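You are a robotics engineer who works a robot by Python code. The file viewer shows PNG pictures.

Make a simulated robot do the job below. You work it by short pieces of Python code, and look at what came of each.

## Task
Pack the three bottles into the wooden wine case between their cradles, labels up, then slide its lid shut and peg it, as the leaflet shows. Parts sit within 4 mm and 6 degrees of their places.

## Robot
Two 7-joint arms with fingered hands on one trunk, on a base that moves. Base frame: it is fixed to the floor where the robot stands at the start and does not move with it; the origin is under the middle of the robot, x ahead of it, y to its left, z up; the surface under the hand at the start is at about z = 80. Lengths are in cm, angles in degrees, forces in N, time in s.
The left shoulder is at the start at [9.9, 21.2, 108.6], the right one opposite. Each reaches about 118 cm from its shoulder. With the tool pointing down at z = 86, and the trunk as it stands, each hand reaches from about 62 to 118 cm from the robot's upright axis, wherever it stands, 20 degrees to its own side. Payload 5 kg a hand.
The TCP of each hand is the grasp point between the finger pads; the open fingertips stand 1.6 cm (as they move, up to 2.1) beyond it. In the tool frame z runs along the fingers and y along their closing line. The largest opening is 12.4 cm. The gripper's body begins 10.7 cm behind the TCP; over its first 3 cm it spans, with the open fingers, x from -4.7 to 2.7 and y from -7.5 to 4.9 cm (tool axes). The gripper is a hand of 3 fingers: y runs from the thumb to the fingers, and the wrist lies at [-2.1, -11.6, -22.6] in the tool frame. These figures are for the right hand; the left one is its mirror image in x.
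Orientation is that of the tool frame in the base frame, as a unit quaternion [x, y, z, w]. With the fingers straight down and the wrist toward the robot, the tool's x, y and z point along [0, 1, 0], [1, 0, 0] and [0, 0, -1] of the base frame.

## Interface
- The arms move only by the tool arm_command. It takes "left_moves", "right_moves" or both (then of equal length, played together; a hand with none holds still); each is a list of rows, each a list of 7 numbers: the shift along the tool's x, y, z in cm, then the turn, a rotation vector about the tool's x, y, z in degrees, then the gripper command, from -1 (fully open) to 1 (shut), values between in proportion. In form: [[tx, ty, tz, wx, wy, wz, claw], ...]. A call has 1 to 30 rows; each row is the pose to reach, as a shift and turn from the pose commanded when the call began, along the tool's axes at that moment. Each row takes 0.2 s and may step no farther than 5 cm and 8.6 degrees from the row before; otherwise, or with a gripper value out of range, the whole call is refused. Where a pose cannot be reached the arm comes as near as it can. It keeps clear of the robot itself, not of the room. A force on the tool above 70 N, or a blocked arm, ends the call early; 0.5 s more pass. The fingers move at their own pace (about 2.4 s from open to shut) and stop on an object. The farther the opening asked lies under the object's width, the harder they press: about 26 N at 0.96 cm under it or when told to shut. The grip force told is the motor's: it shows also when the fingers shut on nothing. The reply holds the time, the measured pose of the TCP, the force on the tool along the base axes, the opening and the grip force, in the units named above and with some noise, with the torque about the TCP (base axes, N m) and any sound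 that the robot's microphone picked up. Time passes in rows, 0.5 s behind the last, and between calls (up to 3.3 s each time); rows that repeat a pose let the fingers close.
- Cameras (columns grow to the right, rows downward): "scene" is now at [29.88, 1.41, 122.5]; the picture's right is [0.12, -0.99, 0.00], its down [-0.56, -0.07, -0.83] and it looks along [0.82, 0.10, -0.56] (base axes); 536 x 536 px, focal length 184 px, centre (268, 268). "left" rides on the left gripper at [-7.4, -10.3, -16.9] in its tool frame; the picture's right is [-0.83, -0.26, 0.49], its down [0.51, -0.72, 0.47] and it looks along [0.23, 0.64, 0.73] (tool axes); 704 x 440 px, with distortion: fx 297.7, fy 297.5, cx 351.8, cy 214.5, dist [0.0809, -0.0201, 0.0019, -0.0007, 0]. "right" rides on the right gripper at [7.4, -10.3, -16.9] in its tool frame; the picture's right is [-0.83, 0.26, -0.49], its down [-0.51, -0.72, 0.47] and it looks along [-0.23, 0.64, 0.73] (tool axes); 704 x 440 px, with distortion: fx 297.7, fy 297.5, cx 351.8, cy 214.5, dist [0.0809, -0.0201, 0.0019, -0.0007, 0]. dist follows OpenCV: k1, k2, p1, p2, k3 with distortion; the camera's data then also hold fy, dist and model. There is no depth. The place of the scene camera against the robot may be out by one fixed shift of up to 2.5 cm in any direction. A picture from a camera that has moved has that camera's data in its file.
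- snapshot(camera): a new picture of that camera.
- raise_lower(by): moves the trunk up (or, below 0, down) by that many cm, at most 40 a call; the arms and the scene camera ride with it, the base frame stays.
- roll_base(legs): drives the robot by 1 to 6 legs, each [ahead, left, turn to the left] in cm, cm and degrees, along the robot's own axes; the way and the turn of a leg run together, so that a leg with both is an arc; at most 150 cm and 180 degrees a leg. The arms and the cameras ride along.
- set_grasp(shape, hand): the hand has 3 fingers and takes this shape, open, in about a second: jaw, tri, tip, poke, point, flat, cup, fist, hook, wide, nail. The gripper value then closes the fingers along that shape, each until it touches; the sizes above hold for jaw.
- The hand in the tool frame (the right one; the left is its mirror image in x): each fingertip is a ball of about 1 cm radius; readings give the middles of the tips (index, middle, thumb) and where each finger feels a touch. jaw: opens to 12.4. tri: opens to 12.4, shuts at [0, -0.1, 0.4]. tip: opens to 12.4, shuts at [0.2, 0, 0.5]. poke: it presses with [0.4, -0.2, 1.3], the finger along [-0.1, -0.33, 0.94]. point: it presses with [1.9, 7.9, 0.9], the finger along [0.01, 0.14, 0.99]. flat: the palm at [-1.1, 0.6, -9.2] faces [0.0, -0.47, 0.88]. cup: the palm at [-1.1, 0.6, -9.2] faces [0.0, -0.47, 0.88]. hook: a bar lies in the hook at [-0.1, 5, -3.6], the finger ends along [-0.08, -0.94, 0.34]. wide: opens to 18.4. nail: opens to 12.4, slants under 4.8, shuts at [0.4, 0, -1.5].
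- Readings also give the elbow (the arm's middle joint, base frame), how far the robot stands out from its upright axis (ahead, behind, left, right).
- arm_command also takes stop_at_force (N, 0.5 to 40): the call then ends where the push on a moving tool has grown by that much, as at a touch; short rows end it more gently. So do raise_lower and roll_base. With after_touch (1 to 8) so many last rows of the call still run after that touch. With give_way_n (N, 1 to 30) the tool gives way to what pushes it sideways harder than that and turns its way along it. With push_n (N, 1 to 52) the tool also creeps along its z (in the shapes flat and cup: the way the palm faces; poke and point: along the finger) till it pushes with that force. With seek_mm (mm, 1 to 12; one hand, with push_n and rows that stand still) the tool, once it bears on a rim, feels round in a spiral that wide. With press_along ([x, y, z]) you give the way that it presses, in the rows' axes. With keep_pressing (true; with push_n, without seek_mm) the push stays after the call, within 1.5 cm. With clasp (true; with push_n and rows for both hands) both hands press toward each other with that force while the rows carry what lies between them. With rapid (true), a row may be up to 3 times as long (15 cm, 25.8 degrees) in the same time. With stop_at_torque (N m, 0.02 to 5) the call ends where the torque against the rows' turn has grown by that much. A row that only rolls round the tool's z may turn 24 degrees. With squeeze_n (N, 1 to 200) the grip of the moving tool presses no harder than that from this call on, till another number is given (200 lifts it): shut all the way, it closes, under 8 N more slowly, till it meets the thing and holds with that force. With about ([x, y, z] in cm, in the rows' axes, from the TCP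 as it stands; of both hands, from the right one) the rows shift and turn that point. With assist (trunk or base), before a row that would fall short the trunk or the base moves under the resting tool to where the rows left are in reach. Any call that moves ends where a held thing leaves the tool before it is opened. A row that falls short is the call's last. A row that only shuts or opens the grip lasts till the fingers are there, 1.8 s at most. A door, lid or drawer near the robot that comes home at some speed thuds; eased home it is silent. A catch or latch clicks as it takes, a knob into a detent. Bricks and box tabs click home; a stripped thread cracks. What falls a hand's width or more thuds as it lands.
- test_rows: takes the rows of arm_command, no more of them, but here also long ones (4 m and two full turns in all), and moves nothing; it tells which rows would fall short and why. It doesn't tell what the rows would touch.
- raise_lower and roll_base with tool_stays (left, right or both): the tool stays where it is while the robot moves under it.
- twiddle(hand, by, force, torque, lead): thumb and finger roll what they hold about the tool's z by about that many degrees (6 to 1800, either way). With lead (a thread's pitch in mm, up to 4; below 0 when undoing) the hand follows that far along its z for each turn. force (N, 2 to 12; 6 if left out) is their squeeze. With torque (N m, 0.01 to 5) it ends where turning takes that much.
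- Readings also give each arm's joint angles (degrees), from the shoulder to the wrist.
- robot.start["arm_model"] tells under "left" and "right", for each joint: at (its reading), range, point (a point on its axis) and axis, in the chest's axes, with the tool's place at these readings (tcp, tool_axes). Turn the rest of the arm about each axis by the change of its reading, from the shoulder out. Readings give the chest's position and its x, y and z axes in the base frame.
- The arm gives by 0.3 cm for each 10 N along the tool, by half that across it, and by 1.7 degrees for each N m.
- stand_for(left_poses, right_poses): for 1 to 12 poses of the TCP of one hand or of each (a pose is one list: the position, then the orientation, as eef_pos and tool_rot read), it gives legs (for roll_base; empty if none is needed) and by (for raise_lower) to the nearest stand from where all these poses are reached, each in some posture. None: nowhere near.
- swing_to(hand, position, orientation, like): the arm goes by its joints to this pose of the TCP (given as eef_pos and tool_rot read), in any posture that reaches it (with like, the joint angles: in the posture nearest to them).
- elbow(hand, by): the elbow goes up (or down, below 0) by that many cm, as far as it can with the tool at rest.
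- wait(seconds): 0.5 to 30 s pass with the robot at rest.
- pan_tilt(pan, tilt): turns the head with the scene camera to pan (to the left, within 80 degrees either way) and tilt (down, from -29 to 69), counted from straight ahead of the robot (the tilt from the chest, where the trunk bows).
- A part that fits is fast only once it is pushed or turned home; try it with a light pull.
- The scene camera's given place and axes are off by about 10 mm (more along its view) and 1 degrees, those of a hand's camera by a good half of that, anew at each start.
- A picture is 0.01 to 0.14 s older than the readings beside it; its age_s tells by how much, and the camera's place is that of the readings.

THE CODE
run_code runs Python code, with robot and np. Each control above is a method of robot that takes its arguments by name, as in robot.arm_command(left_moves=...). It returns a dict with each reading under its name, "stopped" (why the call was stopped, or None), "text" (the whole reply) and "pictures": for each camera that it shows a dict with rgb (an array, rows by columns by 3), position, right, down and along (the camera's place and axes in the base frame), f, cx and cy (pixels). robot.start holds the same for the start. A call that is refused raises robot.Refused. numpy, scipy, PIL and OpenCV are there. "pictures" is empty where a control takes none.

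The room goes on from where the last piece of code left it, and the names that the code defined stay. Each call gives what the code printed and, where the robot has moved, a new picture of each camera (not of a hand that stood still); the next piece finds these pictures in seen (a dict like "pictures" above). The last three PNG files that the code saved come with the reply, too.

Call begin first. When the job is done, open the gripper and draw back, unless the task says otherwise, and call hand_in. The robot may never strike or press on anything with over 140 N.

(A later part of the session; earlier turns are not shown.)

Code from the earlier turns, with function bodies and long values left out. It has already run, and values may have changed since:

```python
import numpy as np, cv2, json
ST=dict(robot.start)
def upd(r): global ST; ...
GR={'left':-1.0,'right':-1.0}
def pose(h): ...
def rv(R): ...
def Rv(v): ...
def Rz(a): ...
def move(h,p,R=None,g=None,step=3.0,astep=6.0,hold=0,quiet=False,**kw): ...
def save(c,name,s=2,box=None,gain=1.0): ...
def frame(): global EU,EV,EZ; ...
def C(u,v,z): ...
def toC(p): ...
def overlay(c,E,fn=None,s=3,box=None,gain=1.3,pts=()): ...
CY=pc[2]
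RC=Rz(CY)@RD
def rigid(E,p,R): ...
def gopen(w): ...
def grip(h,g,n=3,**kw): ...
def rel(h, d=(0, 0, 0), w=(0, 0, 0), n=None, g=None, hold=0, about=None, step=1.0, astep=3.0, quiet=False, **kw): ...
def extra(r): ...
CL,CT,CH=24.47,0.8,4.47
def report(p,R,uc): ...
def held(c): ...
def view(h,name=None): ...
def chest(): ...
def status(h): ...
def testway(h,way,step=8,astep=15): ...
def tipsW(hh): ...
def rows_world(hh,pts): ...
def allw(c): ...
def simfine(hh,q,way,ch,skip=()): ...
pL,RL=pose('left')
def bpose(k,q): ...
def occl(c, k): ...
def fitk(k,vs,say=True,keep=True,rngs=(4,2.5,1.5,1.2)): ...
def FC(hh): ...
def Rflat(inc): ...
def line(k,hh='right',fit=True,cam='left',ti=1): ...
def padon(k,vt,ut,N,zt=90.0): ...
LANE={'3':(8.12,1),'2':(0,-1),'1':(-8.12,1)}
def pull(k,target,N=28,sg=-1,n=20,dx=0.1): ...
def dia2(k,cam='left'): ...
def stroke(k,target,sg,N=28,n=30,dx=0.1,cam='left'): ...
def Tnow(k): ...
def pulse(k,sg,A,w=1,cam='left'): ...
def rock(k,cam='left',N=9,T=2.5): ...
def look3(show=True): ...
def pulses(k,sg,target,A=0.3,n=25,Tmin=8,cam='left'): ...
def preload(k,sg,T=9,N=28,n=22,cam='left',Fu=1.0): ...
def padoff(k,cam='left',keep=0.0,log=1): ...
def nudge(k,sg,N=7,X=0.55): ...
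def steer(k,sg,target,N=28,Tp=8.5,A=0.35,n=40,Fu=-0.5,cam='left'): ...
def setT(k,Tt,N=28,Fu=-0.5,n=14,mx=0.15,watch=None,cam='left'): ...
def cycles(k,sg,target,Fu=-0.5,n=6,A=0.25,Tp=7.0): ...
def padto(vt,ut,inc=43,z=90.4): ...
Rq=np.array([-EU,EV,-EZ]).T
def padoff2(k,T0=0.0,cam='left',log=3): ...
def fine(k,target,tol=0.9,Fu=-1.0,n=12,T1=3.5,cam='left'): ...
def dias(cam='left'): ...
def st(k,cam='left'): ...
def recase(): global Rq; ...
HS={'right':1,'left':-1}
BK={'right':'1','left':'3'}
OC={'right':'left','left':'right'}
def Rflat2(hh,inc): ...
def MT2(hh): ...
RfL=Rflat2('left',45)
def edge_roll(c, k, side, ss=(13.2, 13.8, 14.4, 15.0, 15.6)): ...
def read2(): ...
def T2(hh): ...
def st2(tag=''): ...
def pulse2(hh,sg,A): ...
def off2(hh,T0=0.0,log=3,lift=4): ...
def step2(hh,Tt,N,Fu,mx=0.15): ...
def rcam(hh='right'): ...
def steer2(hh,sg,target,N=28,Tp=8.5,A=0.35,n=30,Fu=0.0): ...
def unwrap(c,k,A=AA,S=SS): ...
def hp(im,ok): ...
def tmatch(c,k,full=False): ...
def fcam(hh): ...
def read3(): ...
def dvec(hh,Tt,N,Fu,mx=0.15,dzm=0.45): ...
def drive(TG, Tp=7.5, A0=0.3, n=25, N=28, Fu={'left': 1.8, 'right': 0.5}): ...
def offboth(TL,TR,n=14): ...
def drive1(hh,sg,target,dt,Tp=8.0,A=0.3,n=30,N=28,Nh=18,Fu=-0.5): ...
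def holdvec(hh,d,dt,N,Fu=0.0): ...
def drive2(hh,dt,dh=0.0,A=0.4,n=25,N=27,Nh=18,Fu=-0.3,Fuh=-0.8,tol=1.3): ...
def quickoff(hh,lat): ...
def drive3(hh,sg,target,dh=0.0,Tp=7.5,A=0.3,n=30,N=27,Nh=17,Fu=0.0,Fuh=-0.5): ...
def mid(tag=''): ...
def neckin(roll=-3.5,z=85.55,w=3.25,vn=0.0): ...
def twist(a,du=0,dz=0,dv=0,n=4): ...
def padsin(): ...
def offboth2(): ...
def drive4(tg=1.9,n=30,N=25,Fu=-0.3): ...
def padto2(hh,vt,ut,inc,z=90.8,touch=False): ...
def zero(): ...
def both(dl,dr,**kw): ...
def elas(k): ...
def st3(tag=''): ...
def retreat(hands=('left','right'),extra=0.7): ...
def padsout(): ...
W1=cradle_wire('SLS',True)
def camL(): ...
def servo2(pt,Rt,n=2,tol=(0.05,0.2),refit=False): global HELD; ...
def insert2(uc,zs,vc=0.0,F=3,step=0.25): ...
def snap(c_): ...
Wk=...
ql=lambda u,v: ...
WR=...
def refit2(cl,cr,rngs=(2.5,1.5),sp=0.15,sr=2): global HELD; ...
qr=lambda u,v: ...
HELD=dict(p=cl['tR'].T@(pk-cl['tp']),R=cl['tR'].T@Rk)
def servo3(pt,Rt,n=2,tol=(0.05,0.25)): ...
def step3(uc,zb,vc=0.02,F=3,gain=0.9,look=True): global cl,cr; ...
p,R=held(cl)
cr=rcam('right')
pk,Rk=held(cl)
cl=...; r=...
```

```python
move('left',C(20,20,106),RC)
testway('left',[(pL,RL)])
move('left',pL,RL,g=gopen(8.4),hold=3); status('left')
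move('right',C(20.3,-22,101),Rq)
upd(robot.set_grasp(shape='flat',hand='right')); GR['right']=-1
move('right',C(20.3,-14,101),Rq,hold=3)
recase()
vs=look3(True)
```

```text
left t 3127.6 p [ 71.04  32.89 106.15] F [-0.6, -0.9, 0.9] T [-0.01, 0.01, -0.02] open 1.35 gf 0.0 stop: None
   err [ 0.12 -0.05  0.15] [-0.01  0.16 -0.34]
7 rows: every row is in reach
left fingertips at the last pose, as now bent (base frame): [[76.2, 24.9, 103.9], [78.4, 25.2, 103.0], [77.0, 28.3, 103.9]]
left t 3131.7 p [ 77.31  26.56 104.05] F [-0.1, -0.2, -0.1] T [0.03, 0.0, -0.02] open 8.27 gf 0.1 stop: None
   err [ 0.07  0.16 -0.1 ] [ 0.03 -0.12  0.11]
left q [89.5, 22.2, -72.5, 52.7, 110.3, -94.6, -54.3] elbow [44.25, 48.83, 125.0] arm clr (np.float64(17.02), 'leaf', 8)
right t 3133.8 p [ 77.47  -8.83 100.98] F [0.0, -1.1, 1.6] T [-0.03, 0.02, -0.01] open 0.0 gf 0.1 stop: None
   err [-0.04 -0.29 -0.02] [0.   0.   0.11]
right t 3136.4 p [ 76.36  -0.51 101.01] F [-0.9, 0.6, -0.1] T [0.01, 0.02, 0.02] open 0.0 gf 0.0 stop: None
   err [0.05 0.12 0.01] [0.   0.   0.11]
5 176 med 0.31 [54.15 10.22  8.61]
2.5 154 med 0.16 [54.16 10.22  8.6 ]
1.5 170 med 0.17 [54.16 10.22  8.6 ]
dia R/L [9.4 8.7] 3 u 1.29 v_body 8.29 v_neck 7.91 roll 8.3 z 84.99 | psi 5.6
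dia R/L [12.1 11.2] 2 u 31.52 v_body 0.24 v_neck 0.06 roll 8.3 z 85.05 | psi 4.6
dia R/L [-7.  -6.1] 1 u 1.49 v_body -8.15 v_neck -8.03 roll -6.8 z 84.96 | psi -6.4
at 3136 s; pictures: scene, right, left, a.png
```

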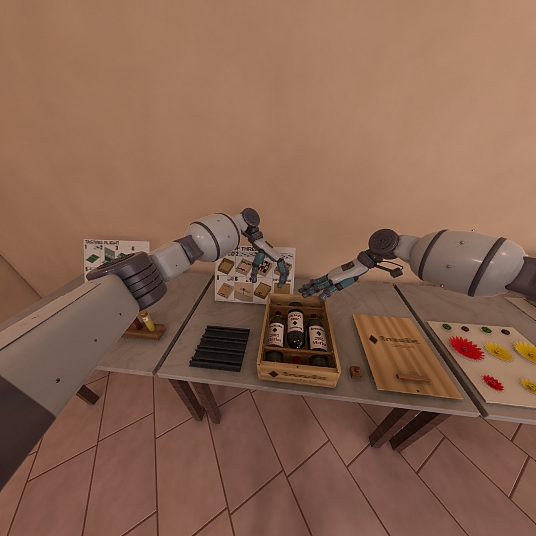

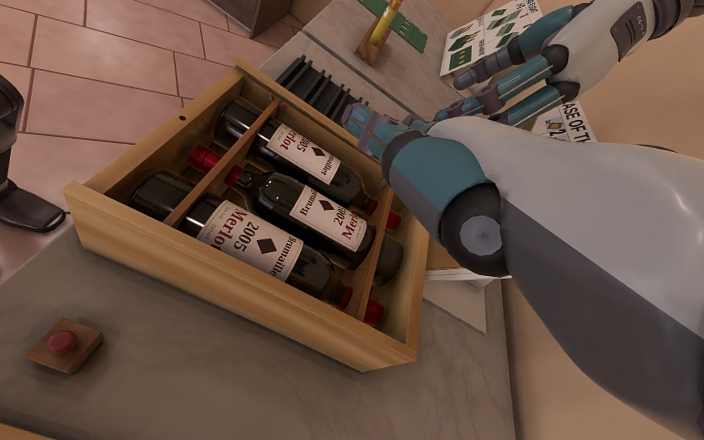

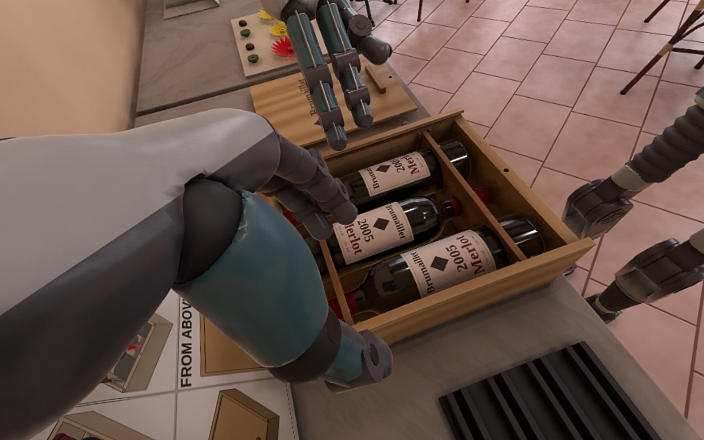

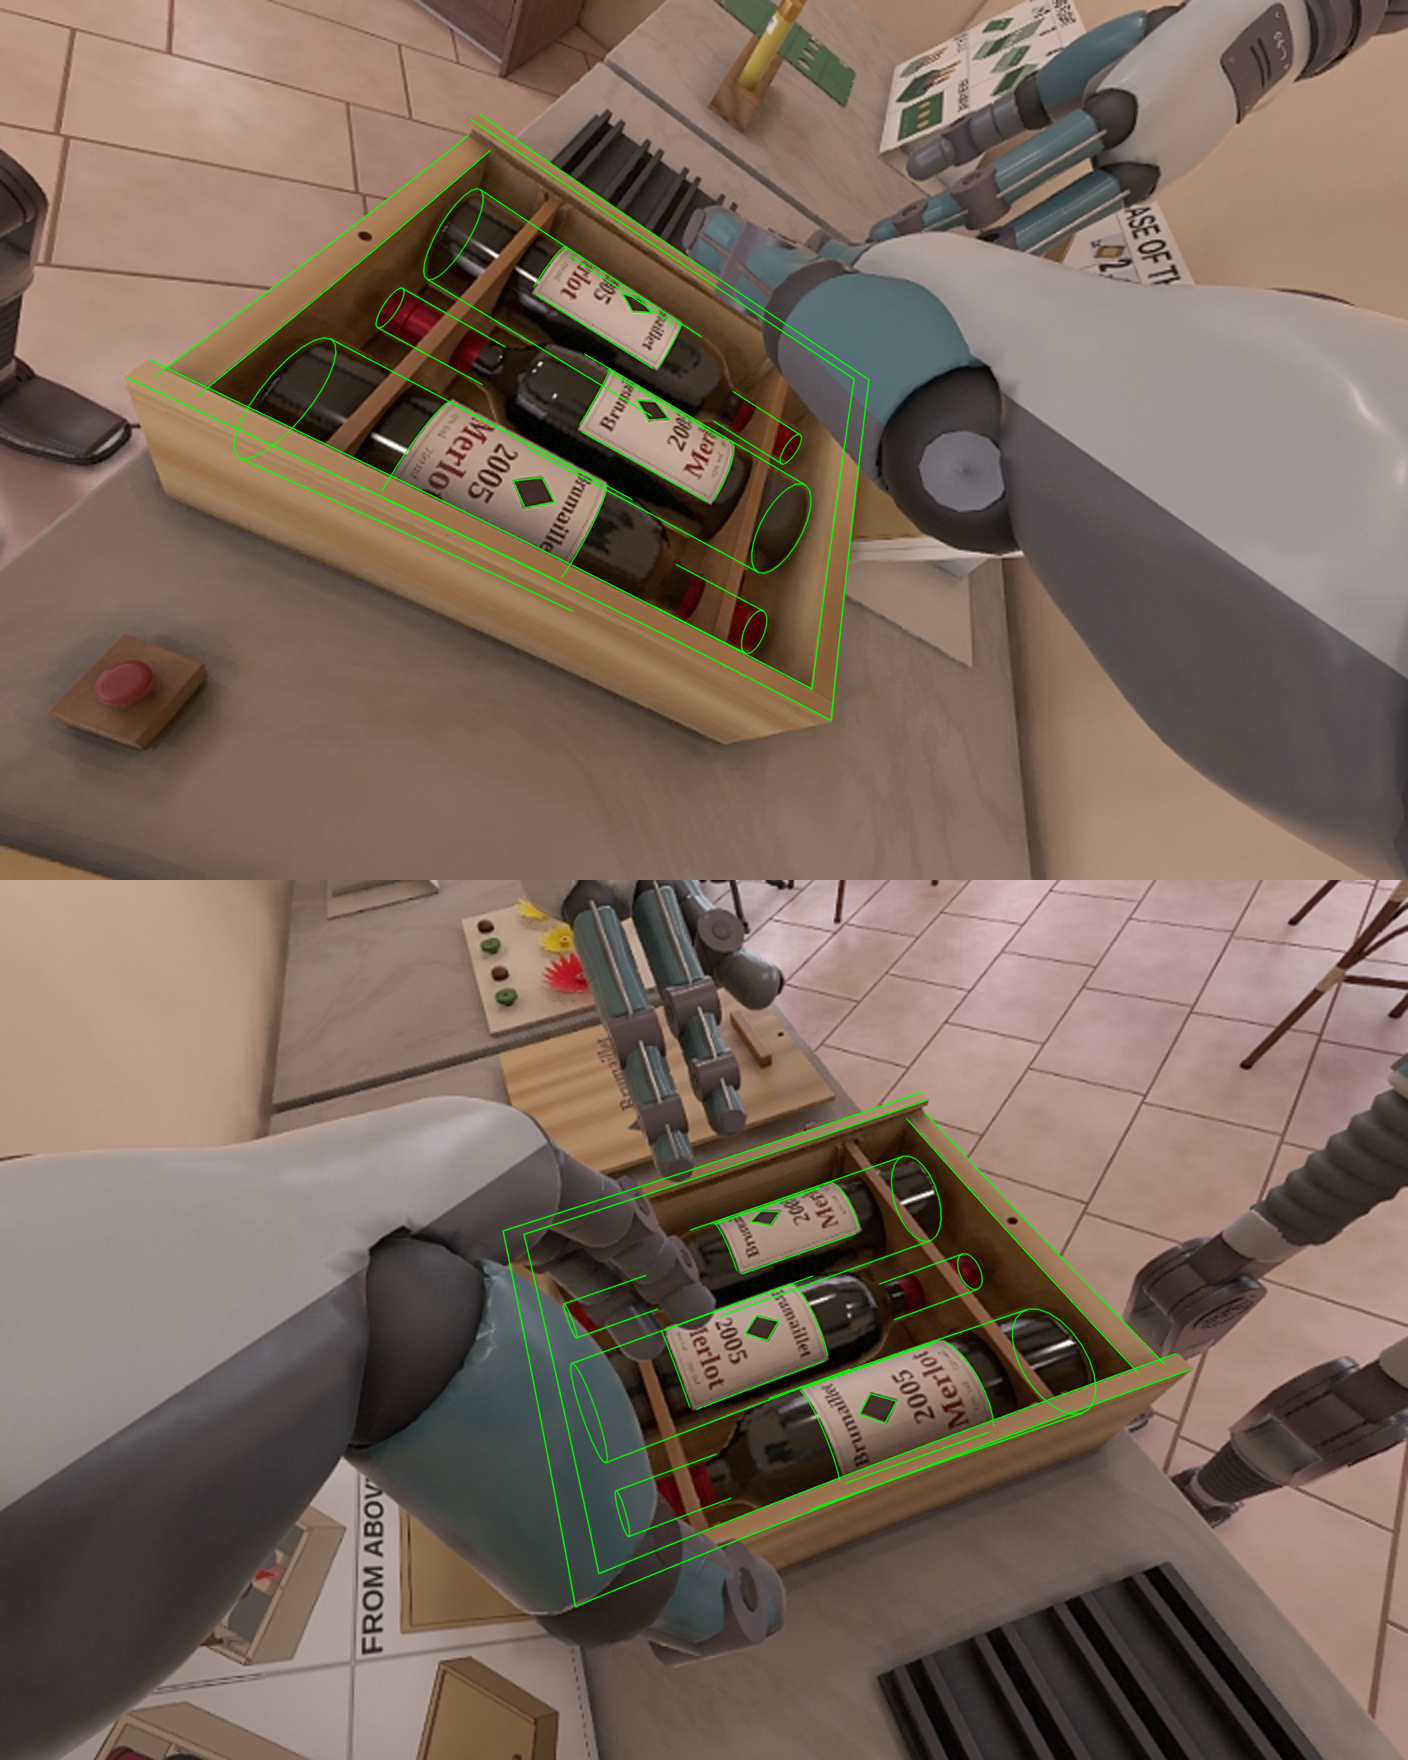

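```python
print(HS,OC,BK,LANE)
padsin(); zero()
print(tipsW('left'),tipsW('right'))
B3=np.mean([read3() for i in range(3)],0); print(np.round(B3,2))
D0_={'left':9.05+0.25,'right':-6.55-2.0}; U0_={'left':1.29,'right':1.49}
D=st3('start')
```

```text
{'right': 1, 'left': -1} {'right': 'left', 'left': 'right'} {'right': '1', 'left': '3'} {'3': (8.12, 1), '2': (0, -1), '1': (-8.12, 1)}
[[17.24 10.09 91.17]
 [20.27  9.14 90.15]
 [13.76 13.71 95.59]] [[ 17.09  -9.91  91.14]
 [ 20.21  -9.13  90.08]
 [ 13.65 -13.62  95.49]]
[ 8.1   1.34 -6.    1.49 12.32 10.69  0.94  0.9 ]
start L N -0 Fu 0.2 v 9.14 T 0.3 d 9.3 u 1.29 e [0. 0. 0.]| R N -0 Fu 0.3 v -9.13 T 0.3 d -8.5 u 1.49 e [0. 0. 0.]| M 0.0 0.1
at 3153 s; pictures: scene, right, left
```

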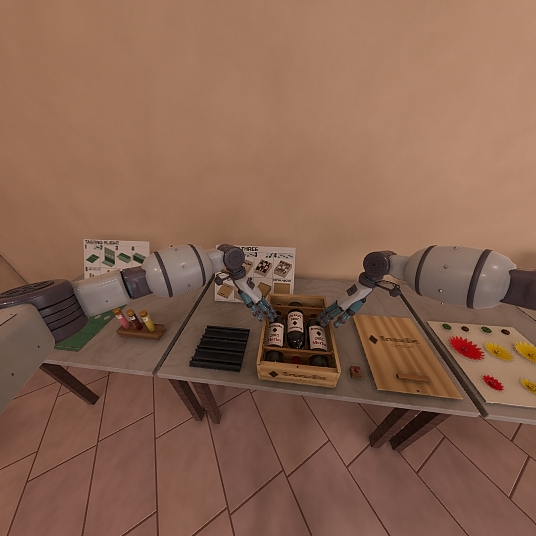

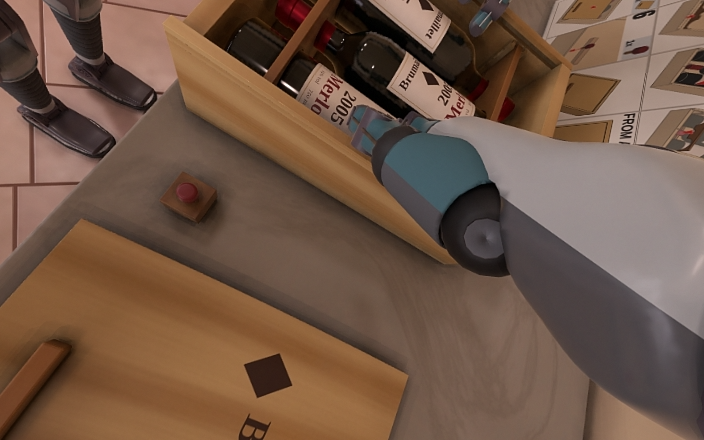

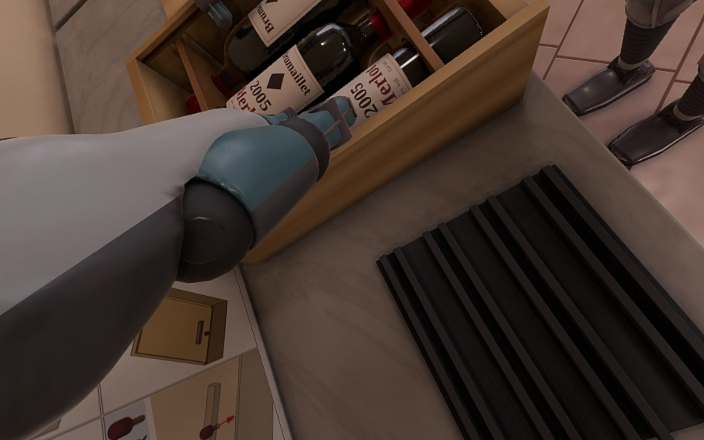

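```python
padto2('right',-9.4,20.2,49); padto2('left',9.4,20.2,49); zero()
D=drive4(tg=1.9)
D=retreat()
```

```text
start L N -0 Fu -0.3 v 9.30 T 0.0 d 9.3 u 1.34 e [0. 0. 0.]| R N -0 Fu -0.2 v -9.52 T 0.2 d -8.9 u 1.44 e [0. 0. 0.]| M 0.0 -0.2
P     L N 0 Fu 0.4 v 9.38 T 0.4 d 9.4 u 1.34 e [0.  0.1 0. ]| R N 0 Fu -0.2 v -9.51 T -0.1 d -8.8 u 1.49 e [ 0.1  0.  -0. ]| M 0.2 -0.5
P     L N 2 Fu -0.1 v 9.32 T 0.0 d 9.4 u 1.39 e [0.1 0.  0.1]| R N 1 Fu 0.2 v -9.47 T -0.2 d -8.9 u 1.49 e [0.2 0.1 0. ]| M -0.2 -0.6
P     L N 6 Fu 0.0 v 9.07 T -0.9 d 5.9 u 1.19 e [ 0.  -0.2  0.5]| R N 5 Fu 0.2 v -9.27 T 0.6 d -8.3 u 1.49 e [-0.   0.2  0.4]| M 1.3 -0.3
P     L N 9 Fu -0.1 v 9.03 T -1.7 d 5.1 u 1.34 e [ 0.2 -0.2  1.1]| R N 9 Fu -0.3 v -9.11 T 2.1 d -7.3 u 1.49 e [0.3 0.4 0.8]| M -0.1 -0.1
P     L N 11 Fu 0.5 v 8.86 T -0.4 d 4.5 u 1.09 e [-0.  -0.3  1.2]| R N 10 Fu 0.2 v -8.67 T 1.7 d -2.6 u 1.49 e [0.1 0.8 1.2]| M 0.0 -0.8
P     L N 14 Fu 0.8 v 8.82 T -0.1 d 4.2 u 1.29 e [ 0.1 -0.3  1.7]| R N 15 Fu -0.1 v -8.59 T 0.5 d -3.5 u 1.49 e [0.2 0.8 1.6]| M -0.0 -0.3
P     L N 20 Fu 0.3 v 8.68 T -1.2 d 4.1 u 1.29 e [ 0.2 -0.3  2. ]| R N 18 Fu 0.5 v -8.70 T 0.8 d -2.6 u 1.49 e [0.3 0.6 2. ]| M 0.1 -0.6
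P     L N 22 Fu 1.1 v 8.88 T -0.7 d 3.9 u 1.29 e [ 0.  -0.   2.4]| R N 22 Fu 0.2 v -8.64 T 1.5 d -2.1 u 1.49 e [0.3 0.6 2.4]| M -0.2 -0.3
P     L N 23 Fu 0.9 v 8.77 T -2.7 d 3.5 u 1.29 e [ 0.2 -0.1  2.7]| R N 24 Fu 0.2 v -8.72 T 2.5 d -2.4 u 1.49 e [0.2 0.4 2.6]| M -0.1 -0.6
P     L N 25 Fu 0.1 v 8.60 T -3.0 d 3.5 u 1.29 e [ 0.2 -0.2  2.7]| R N 24 Fu -0.2 v -8.70 T 1.7 d -2.5 u 1.49 e [0.2 0.4 2.6]| M -0.1 -1.1
P     L N 24 Fu -0.5 v 8.60 T -4.1 d 3.3 u 1.29 e [ 0.2 -0.1  2.7]| R N 24 Fu -0.2 v -8.44 T 3.2 d -1.8 u 1.49 e [0.1 0.6 2.6]| M -0.2 -1.0
P     L N 24 Fu -0.5 v 8.87 T -2.6 d -4.0 u 1.24 e [0.7 0.2 2.9]| R N 24 Fu -0.2 v -9.05 T -0.3 d 5.0 u 1.44 e [ 0.8 -0.1  2.8]| M -4.1 2.2
   done
off   L N -0 Fu -0.1 v 8.58 T -0.0 d -2.6 u 1.24 e [ 0.4 -0.3  2.5]| R N 0 Fu -0.1 v -8.37 T -0.3 d 5.2 u 1.49 e [0.5 0.7 2.6]| M -0.3 -0.7
at 3180 s; hardest force stop 86 N; pictures: scene, right, left
```

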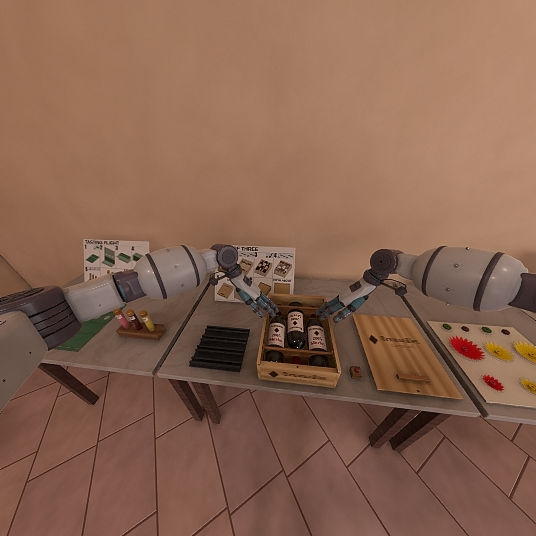

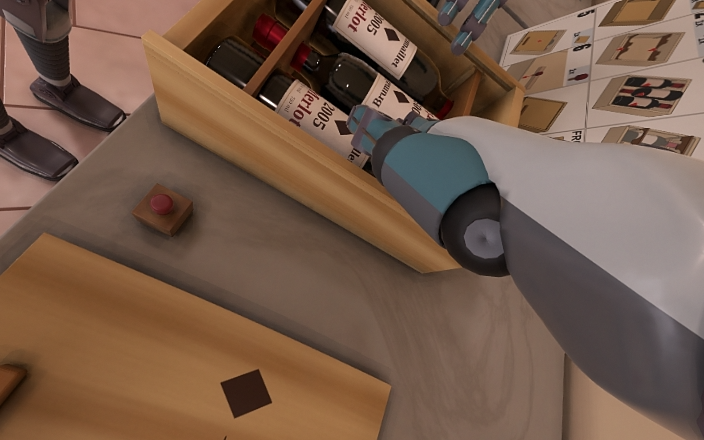

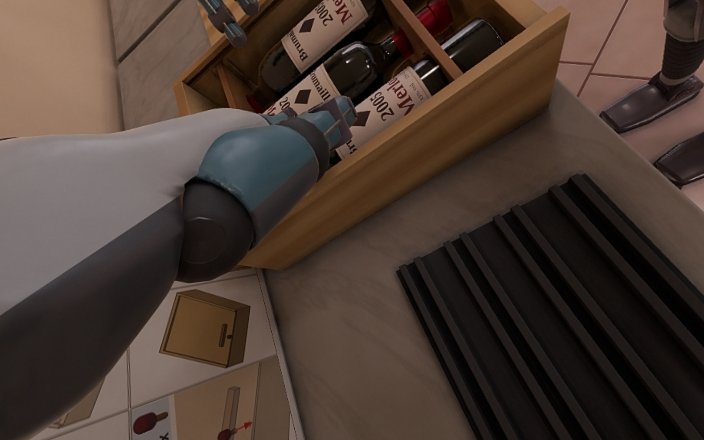

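```python
print({k_:v_ for k_,v_ in ST.items() if k_ not in ('text','pictures','arm_model')})
print(tipsW('left'),tipsW('right'))
D=st3('now')
save(view('left'),'a.png',3,(150,0,620,300),1.5); save(view('right'),'b.png',3,(100,0,570,300),1.5)
```

```text
{'stopped': None, 'time_s': 3180.4, 'left_eef_pos': [70.18, 34.75, 93.37], 'left_tool_rot': [0.988, 0.08, 0.004, -0.131], 'left_force': [0.2, 0.1, -0.5], 'left_ft_torque': [-0.04, -0.04, -0.01], 'left_opening': 0.0, 'left_grip_force': 0.0, 'left_shape': 'flat', 'left_fingertips': [[-1.57, 11.86, -3.01], [1.46, 13.12, -2.37], [-5.08, 6.9, -5.81]], 'left_joint angles': [81.8, 43.2, -77.6, 87.6, 89.9, -70.5, -50.2], 'left_elbow': [32.3, 62.16, 122.07], 'right_eef_pos': [76.72, -8.38, 93.46], 'right_tool_rot': [-0.068, 0.989, -0.128, 0.019], 'right_force': [-0.9, 0.7, 0.6], 'right_ft_torque': [0.01, -0.01, 0.05], 'right_opening': 11.9, 'right_grip_force': 0.1, 'right_shape': 'flat', 'right_fingertips': [[1.61, 11.93, -3.08], [-1.45, 13.22, -2.45], [5.06, 6.92, -5.81]], 'right_joint angles': [94.6, 48.7, -96.8, 86.7, 102.8, -61.8, -57.0], 'right_elbow': [47.74, -42.88, 129.25], 'trunk travel left (down, up)': [-53.4, 3.0], 'robot x, y, heading': [3.35, 5.52, 8.9], 'stands out': [78.6, 26.0, 60.2, 63.2], 'chest position': [3.99, 5.8, 135.48], 'chest axes': [[0.96, 0.1506, -0.236], [-0.155, 0.9879, 0.0], [0.2332, 0.0366, 0.9718]], 'head pan, tilt': [6.7, 34.1], "left joints allow a turn about the tool's z of": [140.0, -200.0], 'taken': '', "right joints allow a turn about the tool's z of": [200.0, -130.0], 'left_mean force': [-0.06, -0.05, -0.3], 'right_mean force': [-0.14, 0.24, 0.26], 'left_touch': [None, [1.24, 13.46, -1.39], None], 'stopped in row 6 (left hand)': "the force on the tool changed by as much as was asked; the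 commanded pose now lies on the row's line, as far along as the tool got", 'stopped in row 11 (left hand)': "the force on the tool changed by as much as was asked; the commanded pose now lies on the row's line, as far along as the tool got", 'stopped in row 9 (left hand)': "the force on the tool changed by as much as was asked; the commanded pose now lies on the row's line, as far along as the tool got", 'right_touch': [None, [-1.03, 13.48, -1.4], None], 'stopped in row 14 (right hand)': "the force on the tool changed by as much as was asked; the commanded pose now lies on the row's line, as far along as the tool got", 'stopped in row 10 (right hand)': "the force on the tool changed by as much as was asked; the commanded pose now lies on the row's line, as far along as the tool got", 'stopped in row 5 (right hand)': "the force on the tool changed by as much as was asked; the commanded pose now lies on the row's line, as far along as the tool got", 'right_still pressing with': 18, 'stopped in row 8 (right hand)': "the force on the tool changed by as much as was asked; the commanded pose now lies on the row's line, as far along as the tool got", 'stopped in row 9 (right hand)': "the force on the tool changed by as much as was asked; the commanded pose now lies on the row's line, as far along as the tool got", 'stopped in row 11 (right hand)': "the force on the tool changed by as much as was asked; the commanded pose now lies on the row's line, as far along as the tool got", 'stopped in row 5 (left hand)': "the force on the tool changed by as much as was asked; the commanded pose now lies on the row's line, as far along as the tool got", 'stopped in row 7 (right hand)': "the force on the tool changed by as much as was asked; the commanded pose now lies on the row's line, as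 far along as the tool got", 'stops so far': '1, the hardest at 86 N', 'stopped in row 3 (right hand)': 'the force on the tool passed its limit at 86 N (the readings are from after the stop); the commanded pose is now the measured one'}
[[18.04  9.61 93.17]
 [21.1   8.58 92.31]
 [14.39 13.65 97.05]] [[ 18.04  -9.43  93.35]
 [ 21.13  -8.37  92.47]
 [ 14.47 -13.54  97.2 ]]
now L N -0 Fu -0.1 v 8.58 T -0.0 d -2.6 u 1.24 e [ 0.4 -0.3  2.5]| R N 0 Fu -0.1 v -8.37 T -0.3 d 5.2 u 1.49 e [0.5 0.7 2.6]| M -0.3 -0.6
at 3180 s; pictures: a.png, b.png
```

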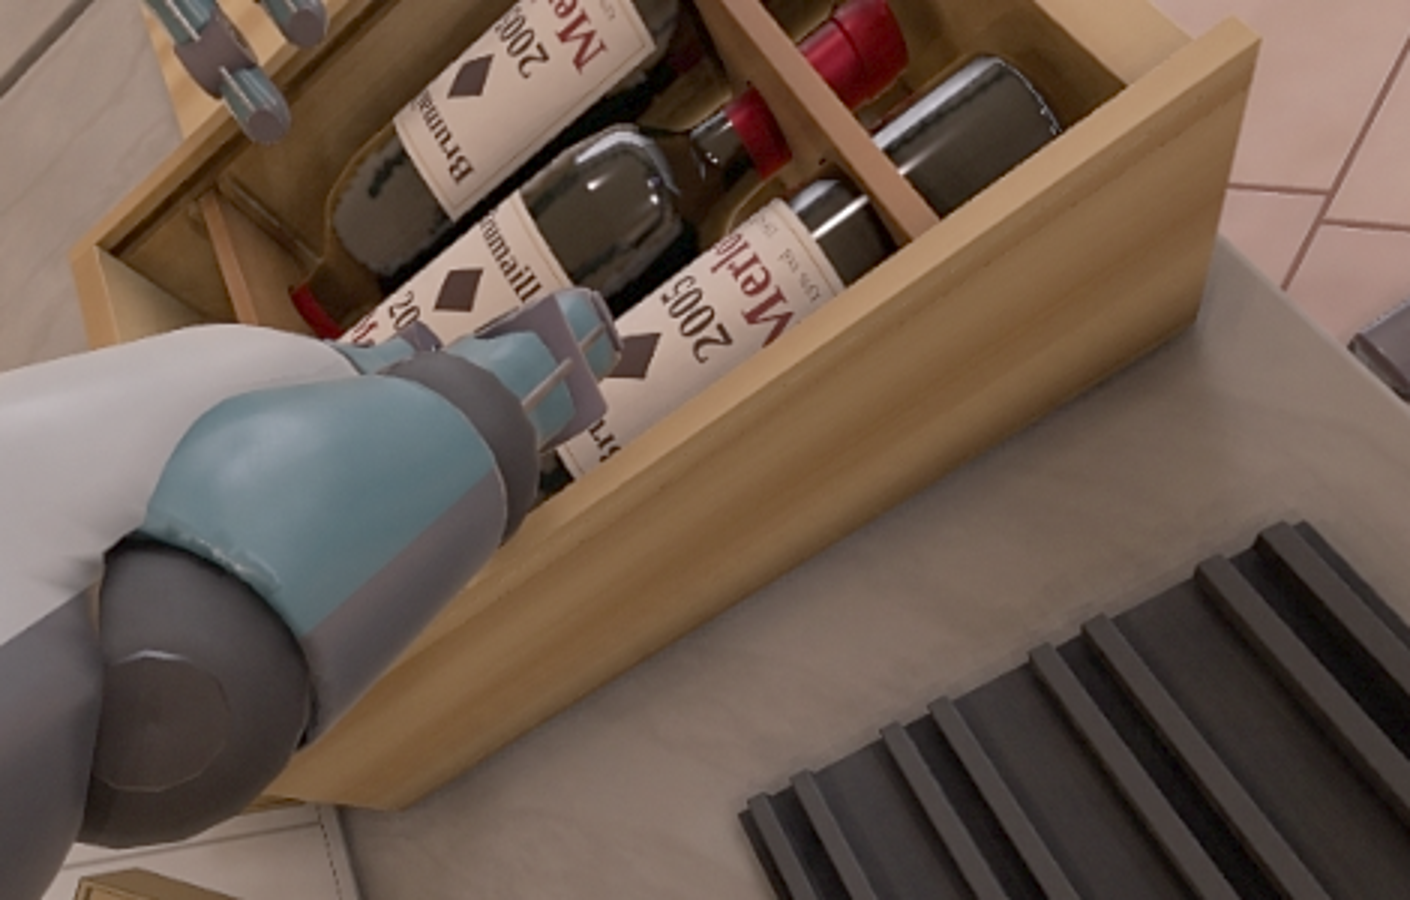

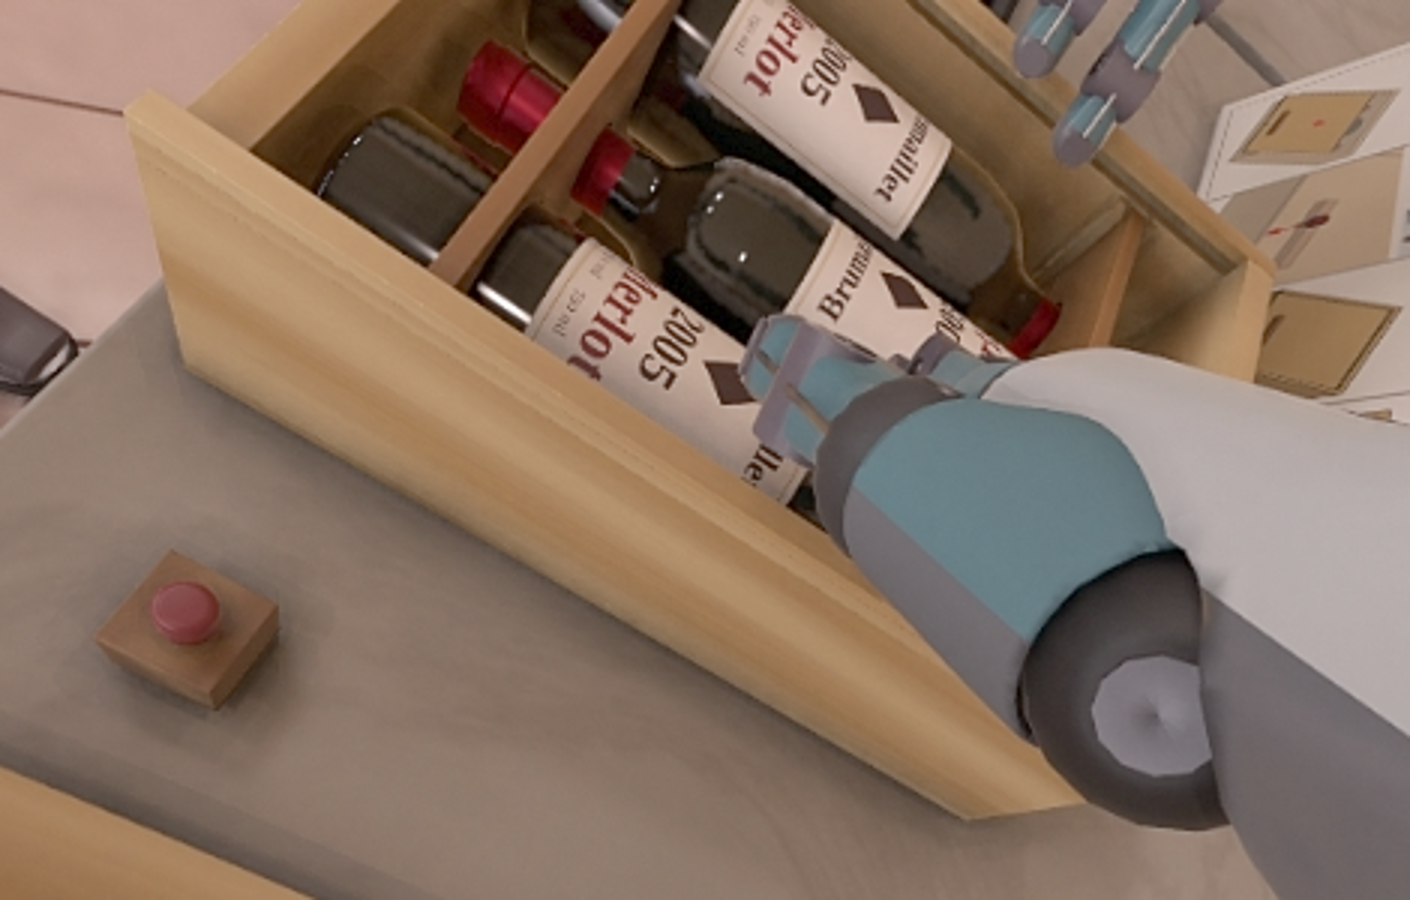

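```python
def rd(tag=''):
    x=np.mean([read3() for i in range(2)],0)-B3; print(tag,'t %.0f L %.1f R %.1f M %.1f %.1f'%(ST['time_s'],x[0]+D0_['left'],x[2]+D0_['right'],x[5],x[4]),FC('left'),FC('right'))
upd(robot.wait(seconds=15)); rd('wait 15')
# left middle fingertip onto the left rim
t_=tipsW('left')[1]; print(tipsW('left'))
r=rel('left',(12.6-t_[1])*EV+(93-t_[2])*EZ,hold=2,quiet=True); print(tipsW('left')); rd('moved')
r=rel('left',-1.5*EZ,step=0.15,stop_at_force=2.5,hold=2); upd(robot.wait(seconds=1)); print(tipsW('left'),r.get('left_touch')); rd('on rim')
upd(robot.wait(seconds=15)); rd('rest 15')
```

```text
wait 15 t 3195 L -2.6 R 5.2 M -0.4 -1.0 [ 0.02 -0.04  0.  ] [ 0.02 -0.02  0.02]
[[18.04  9.62 93.14]
 [21.11  8.59 92.28]
 [14.39 13.66 97.02]]
[[18.25 13.65 93.83]
 [21.31 12.62 92.97]
 [14.59 17.69 97.71]]
moved t 3197 L -2.6 R 5.1 M -0.3 -1.2 [ 0.09  0.14 -0.21] [-0.09  0.22 -0.21]
left t 3199.8 p [69.63 38.69 92.72] F [0.1, 0.0, 0.6] T [-0.11, -0.02, 0.02] open 0.0 gf 0.1 stop: stopped in row 11 (left hand): the force on the tool changed by as much as was asked; the commanded pose now lies on the row's line, as far along as the tool got
[[18.1  13.61 92.67]
 [21.17 12.57 91.84]
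 [14.43 17.68 96.5 ]] [None, [1.49, 13.27, -1.6], None]
on rim t 3201 L -3.6 R 6.3 M -0.4 -1.1 [0.45 0.22 1.09] [ 0.02  0.04 -0.02]
rest 15 t 3216 L -5.2 R 7.9 M -0.7 -0.9 [-0.03 -0.23  1.32] [ 0.08 -0.01  0.05]
at 3216 s; pictures: scene, left
```

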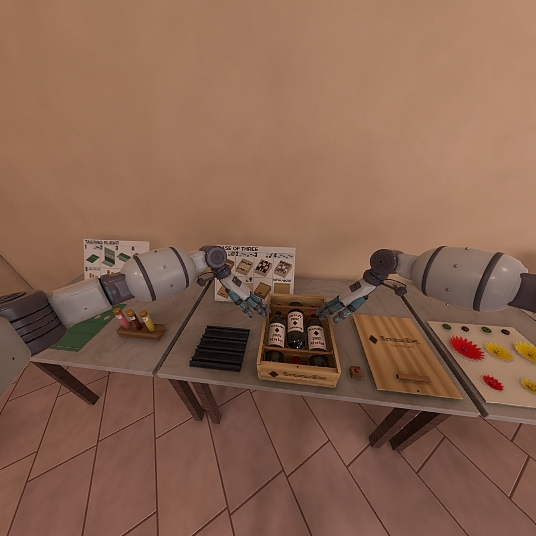

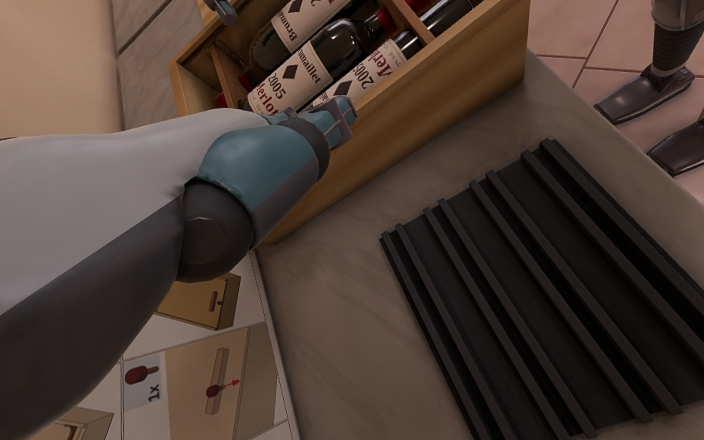

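```python
for i in range(4):
    upd(robot.wait(seconds=2)); rd('rest')
r=rel('left',0.6*EZ,hold=3,quiet=True); rd('off')
upd(robot.wait(seconds=3)); rd('off 3')
for i in range(3):
    upd(robot.arm_command(left_moves=rows_world('left',[-0.3*EZ,-0.65*EZ,-0.65*EZ,-0.65*EZ,0*EZ,0*EZ,0*EZ]))); upd(robot.wait(seconds=2)); rd('tap')
```

```text
rest t 3218 L -5.1 R 7.8 M -0.5 -1.2 [-0.08 -0.19  1.21] [ 0.17 -0.18 -0.05]
rest t 3220 L -5.2 R 7.8 M -0.8 -1.0 [ 0.05 -0.18  1.43] [-0.06  0.07 -0.13]
rest t 3222 L -5.2 R 7.9 M -0.5 -1.0 [-0.08  0.36  1.11] [-0.11 -0.02 -0.12]
rest t 3224 L -5.2 R 7.9 M -0.4 -1.1 [-0.03 -0.08  1.51] [ 0.28  0.05 -0.11]
off t 3225 L -4.9 R 7.8 M -0.3 -0.9 [-0.04 -0.15 -0.2 ] [-0.19  0.41 -0.03]
off 3 t 3228 L -4.9 R 7.8 M -0.3 -1.0 [ 0.06 -0.09  0.15] [ 0.13 -0.07  0.2 ]
tap t 3232 L -5.1 R 7.9 M -0.3 -1.1 [0.07 0.18 0.01] [ 0.16 -0.06  0.04]
tap t 3236 L -5.2 R 8.0 M -0.2 -1.1 [-0.16  0.1  -0.03] [ 0.03 -0.    0.17]
tap t 3240 L -5.4 R 8.1 M -0.1 -1.1 [-0.02  0.04  0.03] [-0.15 -0.16 -0.11]
at 3240 s; pictures: scene, left
```

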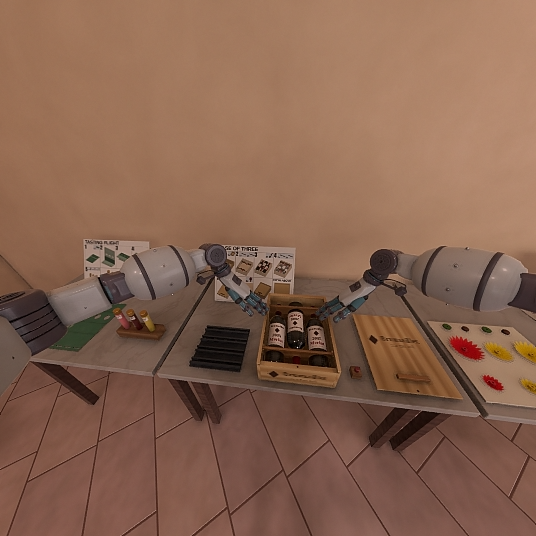

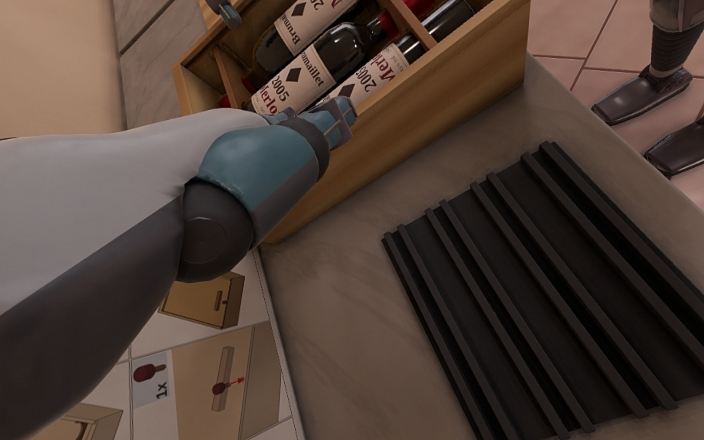

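```python
def lp(pts): return upd(robot.arm_command(left_moves=rows_world('left',pts)))
lp([-0.3*EZ,-0.75*EZ,-0.75*EZ,-0.75*EZ,-0.75*EZ]); rd('press')
upd(robot.wait(seconds=4)); rd('  4 s')
lp([-0.4*i*EU for i in range(1,9)]+[-3.2*EU]*3); rd('slid')
upd(robot.wait(seconds=4)); rd('  4 s')
lp([-3.2*EU*0+0.4*i*EU for i in range(1,9)]+[3.2*EU]*3); rd('slid back')
upd(robot.wait(seconds=4)); rd('  4 s')
lp([-0.2*EZ*i for i in range(1,4)]+[-0.6*EZ]*3); rd('firmer')
upd(robot.wait(seconds=4)); rd('  4 s')
lp([0.5*EZ*i for i in range(1,4)]+[1.5*EZ]*3); rd('off')
upd(robot.wait(seconds=4)); rd('  4 s')
```

```text
press t 3241 L -5.9 R 8.3 M -0.6 -1.1 [-0.58  0.47  1.16] [-0.47 -0.05  0.32]
  4 s t 3245 L -5.9 R 8.3 M -0.8 -1.2 [-0.05  0.19  1.56] [ 0.15  0.03 -0.05]
slid t 3248 L -5.8 R 8.3 M -0.6 -1.1 [-0.08 -0.04  1.7 ] [-0.01  0.23  0.16]
  4 s t 3252 L -6.1 R 8.4 M -0.5 -1.1 [ 0.07 -0.09  1.43] [ 0.    0.02 -0.05]
slid back t 3254 L -6.0 R 8.3 M -0.5 -1.3 [-0.15 -0.08  2.21] [-0.24  0.16 -0.03]
  4 s t 3258 L -6.2 R 8.5 M -0.6 -1.2 [ 0.11 -0.48  1.48] [-0.06 -0.03  0.12]
firmer t 3260 L -6.3 R 8.5 M -0.2 -0.8 [-0.54  2.56  6.6 ] [ 0.14 -0.09  0.39]
  4 s t 3264 L -6.3 R 8.6 M -0.3 -0.9 [-0.95  1.06  5.91] [-0.   -0.07  0.  ]
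off t 3265 L -5.9 R 8.5 M -0.5 -1.0 [-0.03  0.42  0.1 ] [ 0.05 -0.01 -0.07]
  4 s t 3269 L -5.9 R 8.6 M -0.3 -1.0 [-0.12 -0.02 -0.12] [ 0.06  0.03 -0.09]
at 3269 s; pictures: scene
```

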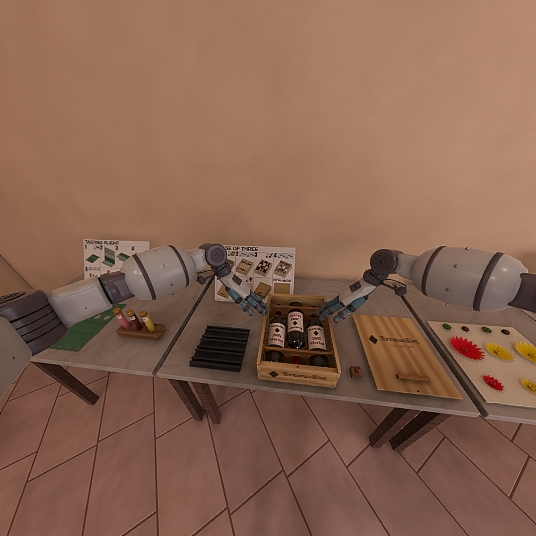

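```python
r=rel('left',0.5*EZ,hold=3,quiet=True); rd('before')
r=rel('left',-1.6*EZ,step=0.15,stop_at_force=2.5,hold=2); rd('stop')
for i in range(8):
    r=upd(robot.wait(seconds=1)); rd('  '+str(r.get('left_touch')))
r=rel('left',1.5*EZ,hold=3,quiet=True); rd('off')
```

```text
before t 3270 L -5.9 R 8.6 M -0.2 -1.0 [0.04 0.29 0.48] [-0.33 -0.37 -0.06]
left t 3272.7 p [69.79 38.66 92.75] F [1.0, 0.2, 1.8] T [-0.18, -0.05, 0.01] open 0.0 gf 0.0 stop: stopped in row 12 (left hand): the force on the tool changed by as much as was asked; the commanded pose now lies on the row's line, as far along as the tool got
stop t 3273 L -6.3 R 8.7 M -0.2 -1.2 [0.04 0.29 0.48] [-0.33 -0.37 -0.06]
  [None, [1.56, 13.41, -1.58], None] t 3274 L -6.4 R 8.8 M -0.5 -1.0 [-0.13  0.24  1.36] [ 0.03 -0.03  0.07]
  [None, [1.51, 13.3, -1.63], None] t 3275 L -6.4 R 8.7 M -0.4 -1.2 [-0.07  0.61  1.04] [ 0.07 -0.04 -0.08]
  [None, [1.52, 13.29, -1.53], None] t 3276 L -6.4 R 8.7 M -0.5 -1.3 [-0.17  0.44  1.07] [-0.13  0.1  -0.14]
  [None, [1.52, 13.2, -1.51], None] t 3277 L -6.4 R 8.7 M -0.4 -1.2 [-0.04  0.04  0.86] [-0.05 -0.08  0.05]
  [None, [1.41, 13.33, -1.63], None] t 3278 L -6.4 R 8.7 M -0.4 -1.3 [0.09 0.58 1.52] [ 0.14  0.01 -0.05]
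  [None, [1.58, 13.22, -1.54], None] t 3279 L -6.4 R 8.8 M -0.6 -1.1 [-0.13 -0.24  1.19] [0.07 0.27 0.14]
  [None, [1.46, 13.35, -1.57], None] t 3280 L -6.4 R 8.8 M -0.4 -1.0 [-0.06  0.13  1.19] [ 0.01 -0.03 -0.26]
  [None, [1.54, 13.26, -1.54], None] t 3281 L -6.5 R 8.7 M -0.5 -1.3 [ 0.   -0.32  1.12] [ 0.11 -0.26  0.06]
off t 3282 L -6.0 R 8.8 M -0.2 -0.9 [0.26 0.36 0.17] [-0.19  0.18  0.31]
at 3282 s; pictures: scene, left
```

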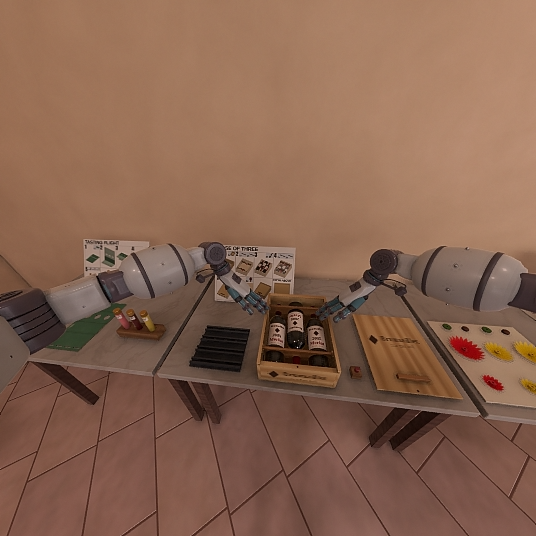

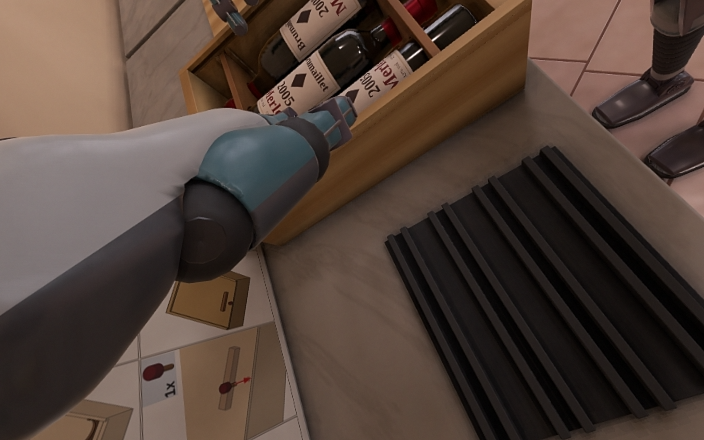

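```python
both(3*EZ,3*EZ,n=3)
move('left',C(20,22,103),RfL,quiet=True)
upd(robot.set_grasp(shape='tri',hand='left')); grip('left',gopen(8.4),n=4)
move('left',pL,RL,quiet=True)
move('right',C(20.3,-14,101),Rq,hold=3,quiet=True)
recase(); vs=look3(False)
move('right',C(18,-26,104),Rq,quiet=True)
upd(robot.set_grasp(shape='tri',hand='right')); GR['right']=-1
way=[(C(10,-40,104),Rv(-15*EV)@RC)]
q=simfine('right',np.array(ST['right_joint angles']),way,chest()); testway('right',way)
```

```text
5 171 med 0.73 [54.07 10.25  8.69]
2.5 153 med 0.45 [54.07 10.24  8.68]
1.5 146 med 0.33 [54.07 10.24  8.68]
dia R/L [-6.5 -6.3] 3 u 1.27 v_body 8.08 v_neck 8.05 roll -6.1 z 85.01 | psi -5.5
dia R/L [10.5 10.7] 2 u 31.52 v_body 0.22 v_neck 0.01 roll 8.2 z 85.02 | psi 4.6
dia R/L [10.5 10.3] 1 u 1.46 v_body -8.09 v_neck -8.00 roll 9.3 z 84.95 | psi 8.7
     [ 84.  88. -87. 125.  33. -42.  64.] maxstep 10 minq6 32 margin 19 (np.float64(30.71), 'lidh')
7 rows: every row is in reach
right fingertips at the last pose, as now bent (base frame): [[77.0, -25.6, 105.7], [77.6, -28.0, 105.5], [63.9, -27.6, 102.0]]
at 3293 s; pictures: scene, right, left
```

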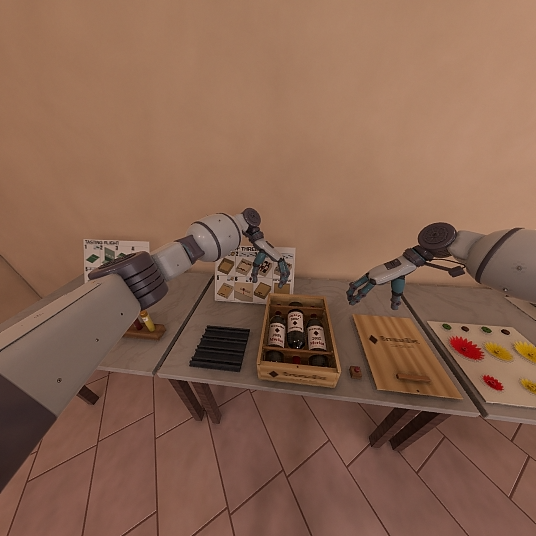

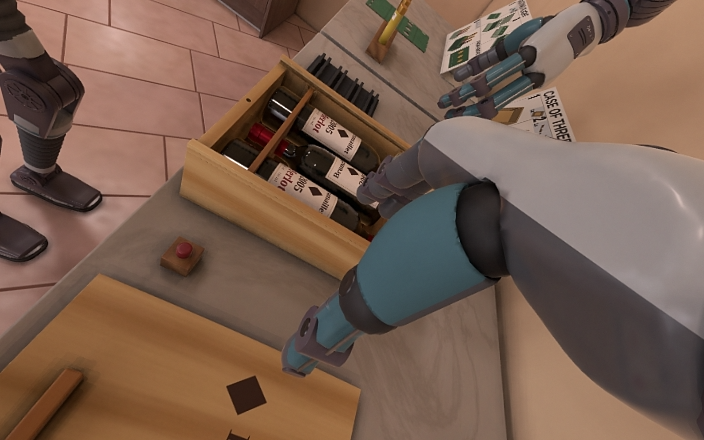

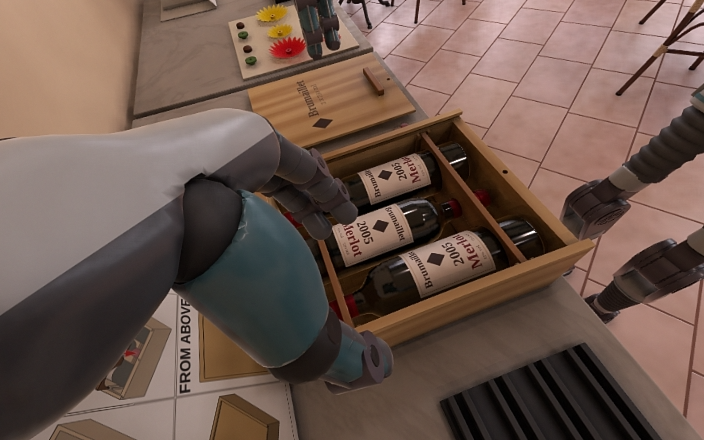

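```python
move('right',*way[0],g=gopen(2.5),hold=3); v1=view('right','lid1')
move('right',C(14,-50,100),RC,hold=3); v2=view('right','lid2'); status('right')
move('right',C(8,-42,96),Rv(-8*EV)@RC,hold=3); v3=view('right','lid3'); status('right')
save(v1,'a.png',2,(0,0,704,440),1.3); save(v2,'b.png',2,(0,0,704,440),1.3); save(v3,'c.png',2,(0,0,704,440),1.3)
```

```text
right t 3296.8 p [ 70.13 -27.85 104.08] F [0.5, -0.5, 0.1] T [-0.01, 0.02, -0.01] open 2.49 gf 0.0 stop: None
   err [ 0.14 -0.06  0.08] [ 0.07 -0.07  0.16]
right t 3298.7 p [ 75.3  -37.02 100.03] F [0.2, 0.2, -0.1] T [0.01, 0.02, 0.01] open 2.49 gf 0.0 stop: None
   err [-0.16  0.05  0.03] [0.14 0.34 0.08]
right q [93.5, 83.1, -93.6, 104.3, 66.6, -43.7, 31.8] elbow [25.59, -60.0, 133.3] arm clr (np.float64(29.99), 'lidh', 8)
right t 3300.1 p [ 68.3  -30.11  95.81] F [0.0, 0.1, -0.4] T [-0.05, 0.03, 0.01] open 2.49 gf 0.0 stop: None
   err [-0.02 -0.04 -0.19] [-0.1   0.02 -0.32]
right q [85.1, 86.8, -95.3, 120.1, 34.5, -38.9, 62.3] elbow [22.49, -61.05, 132.69] arm clr (np.float64(24.13), 'lidh', 8)
at 3300 s; pictures: scene, right, a.png, b.png, c.png
```

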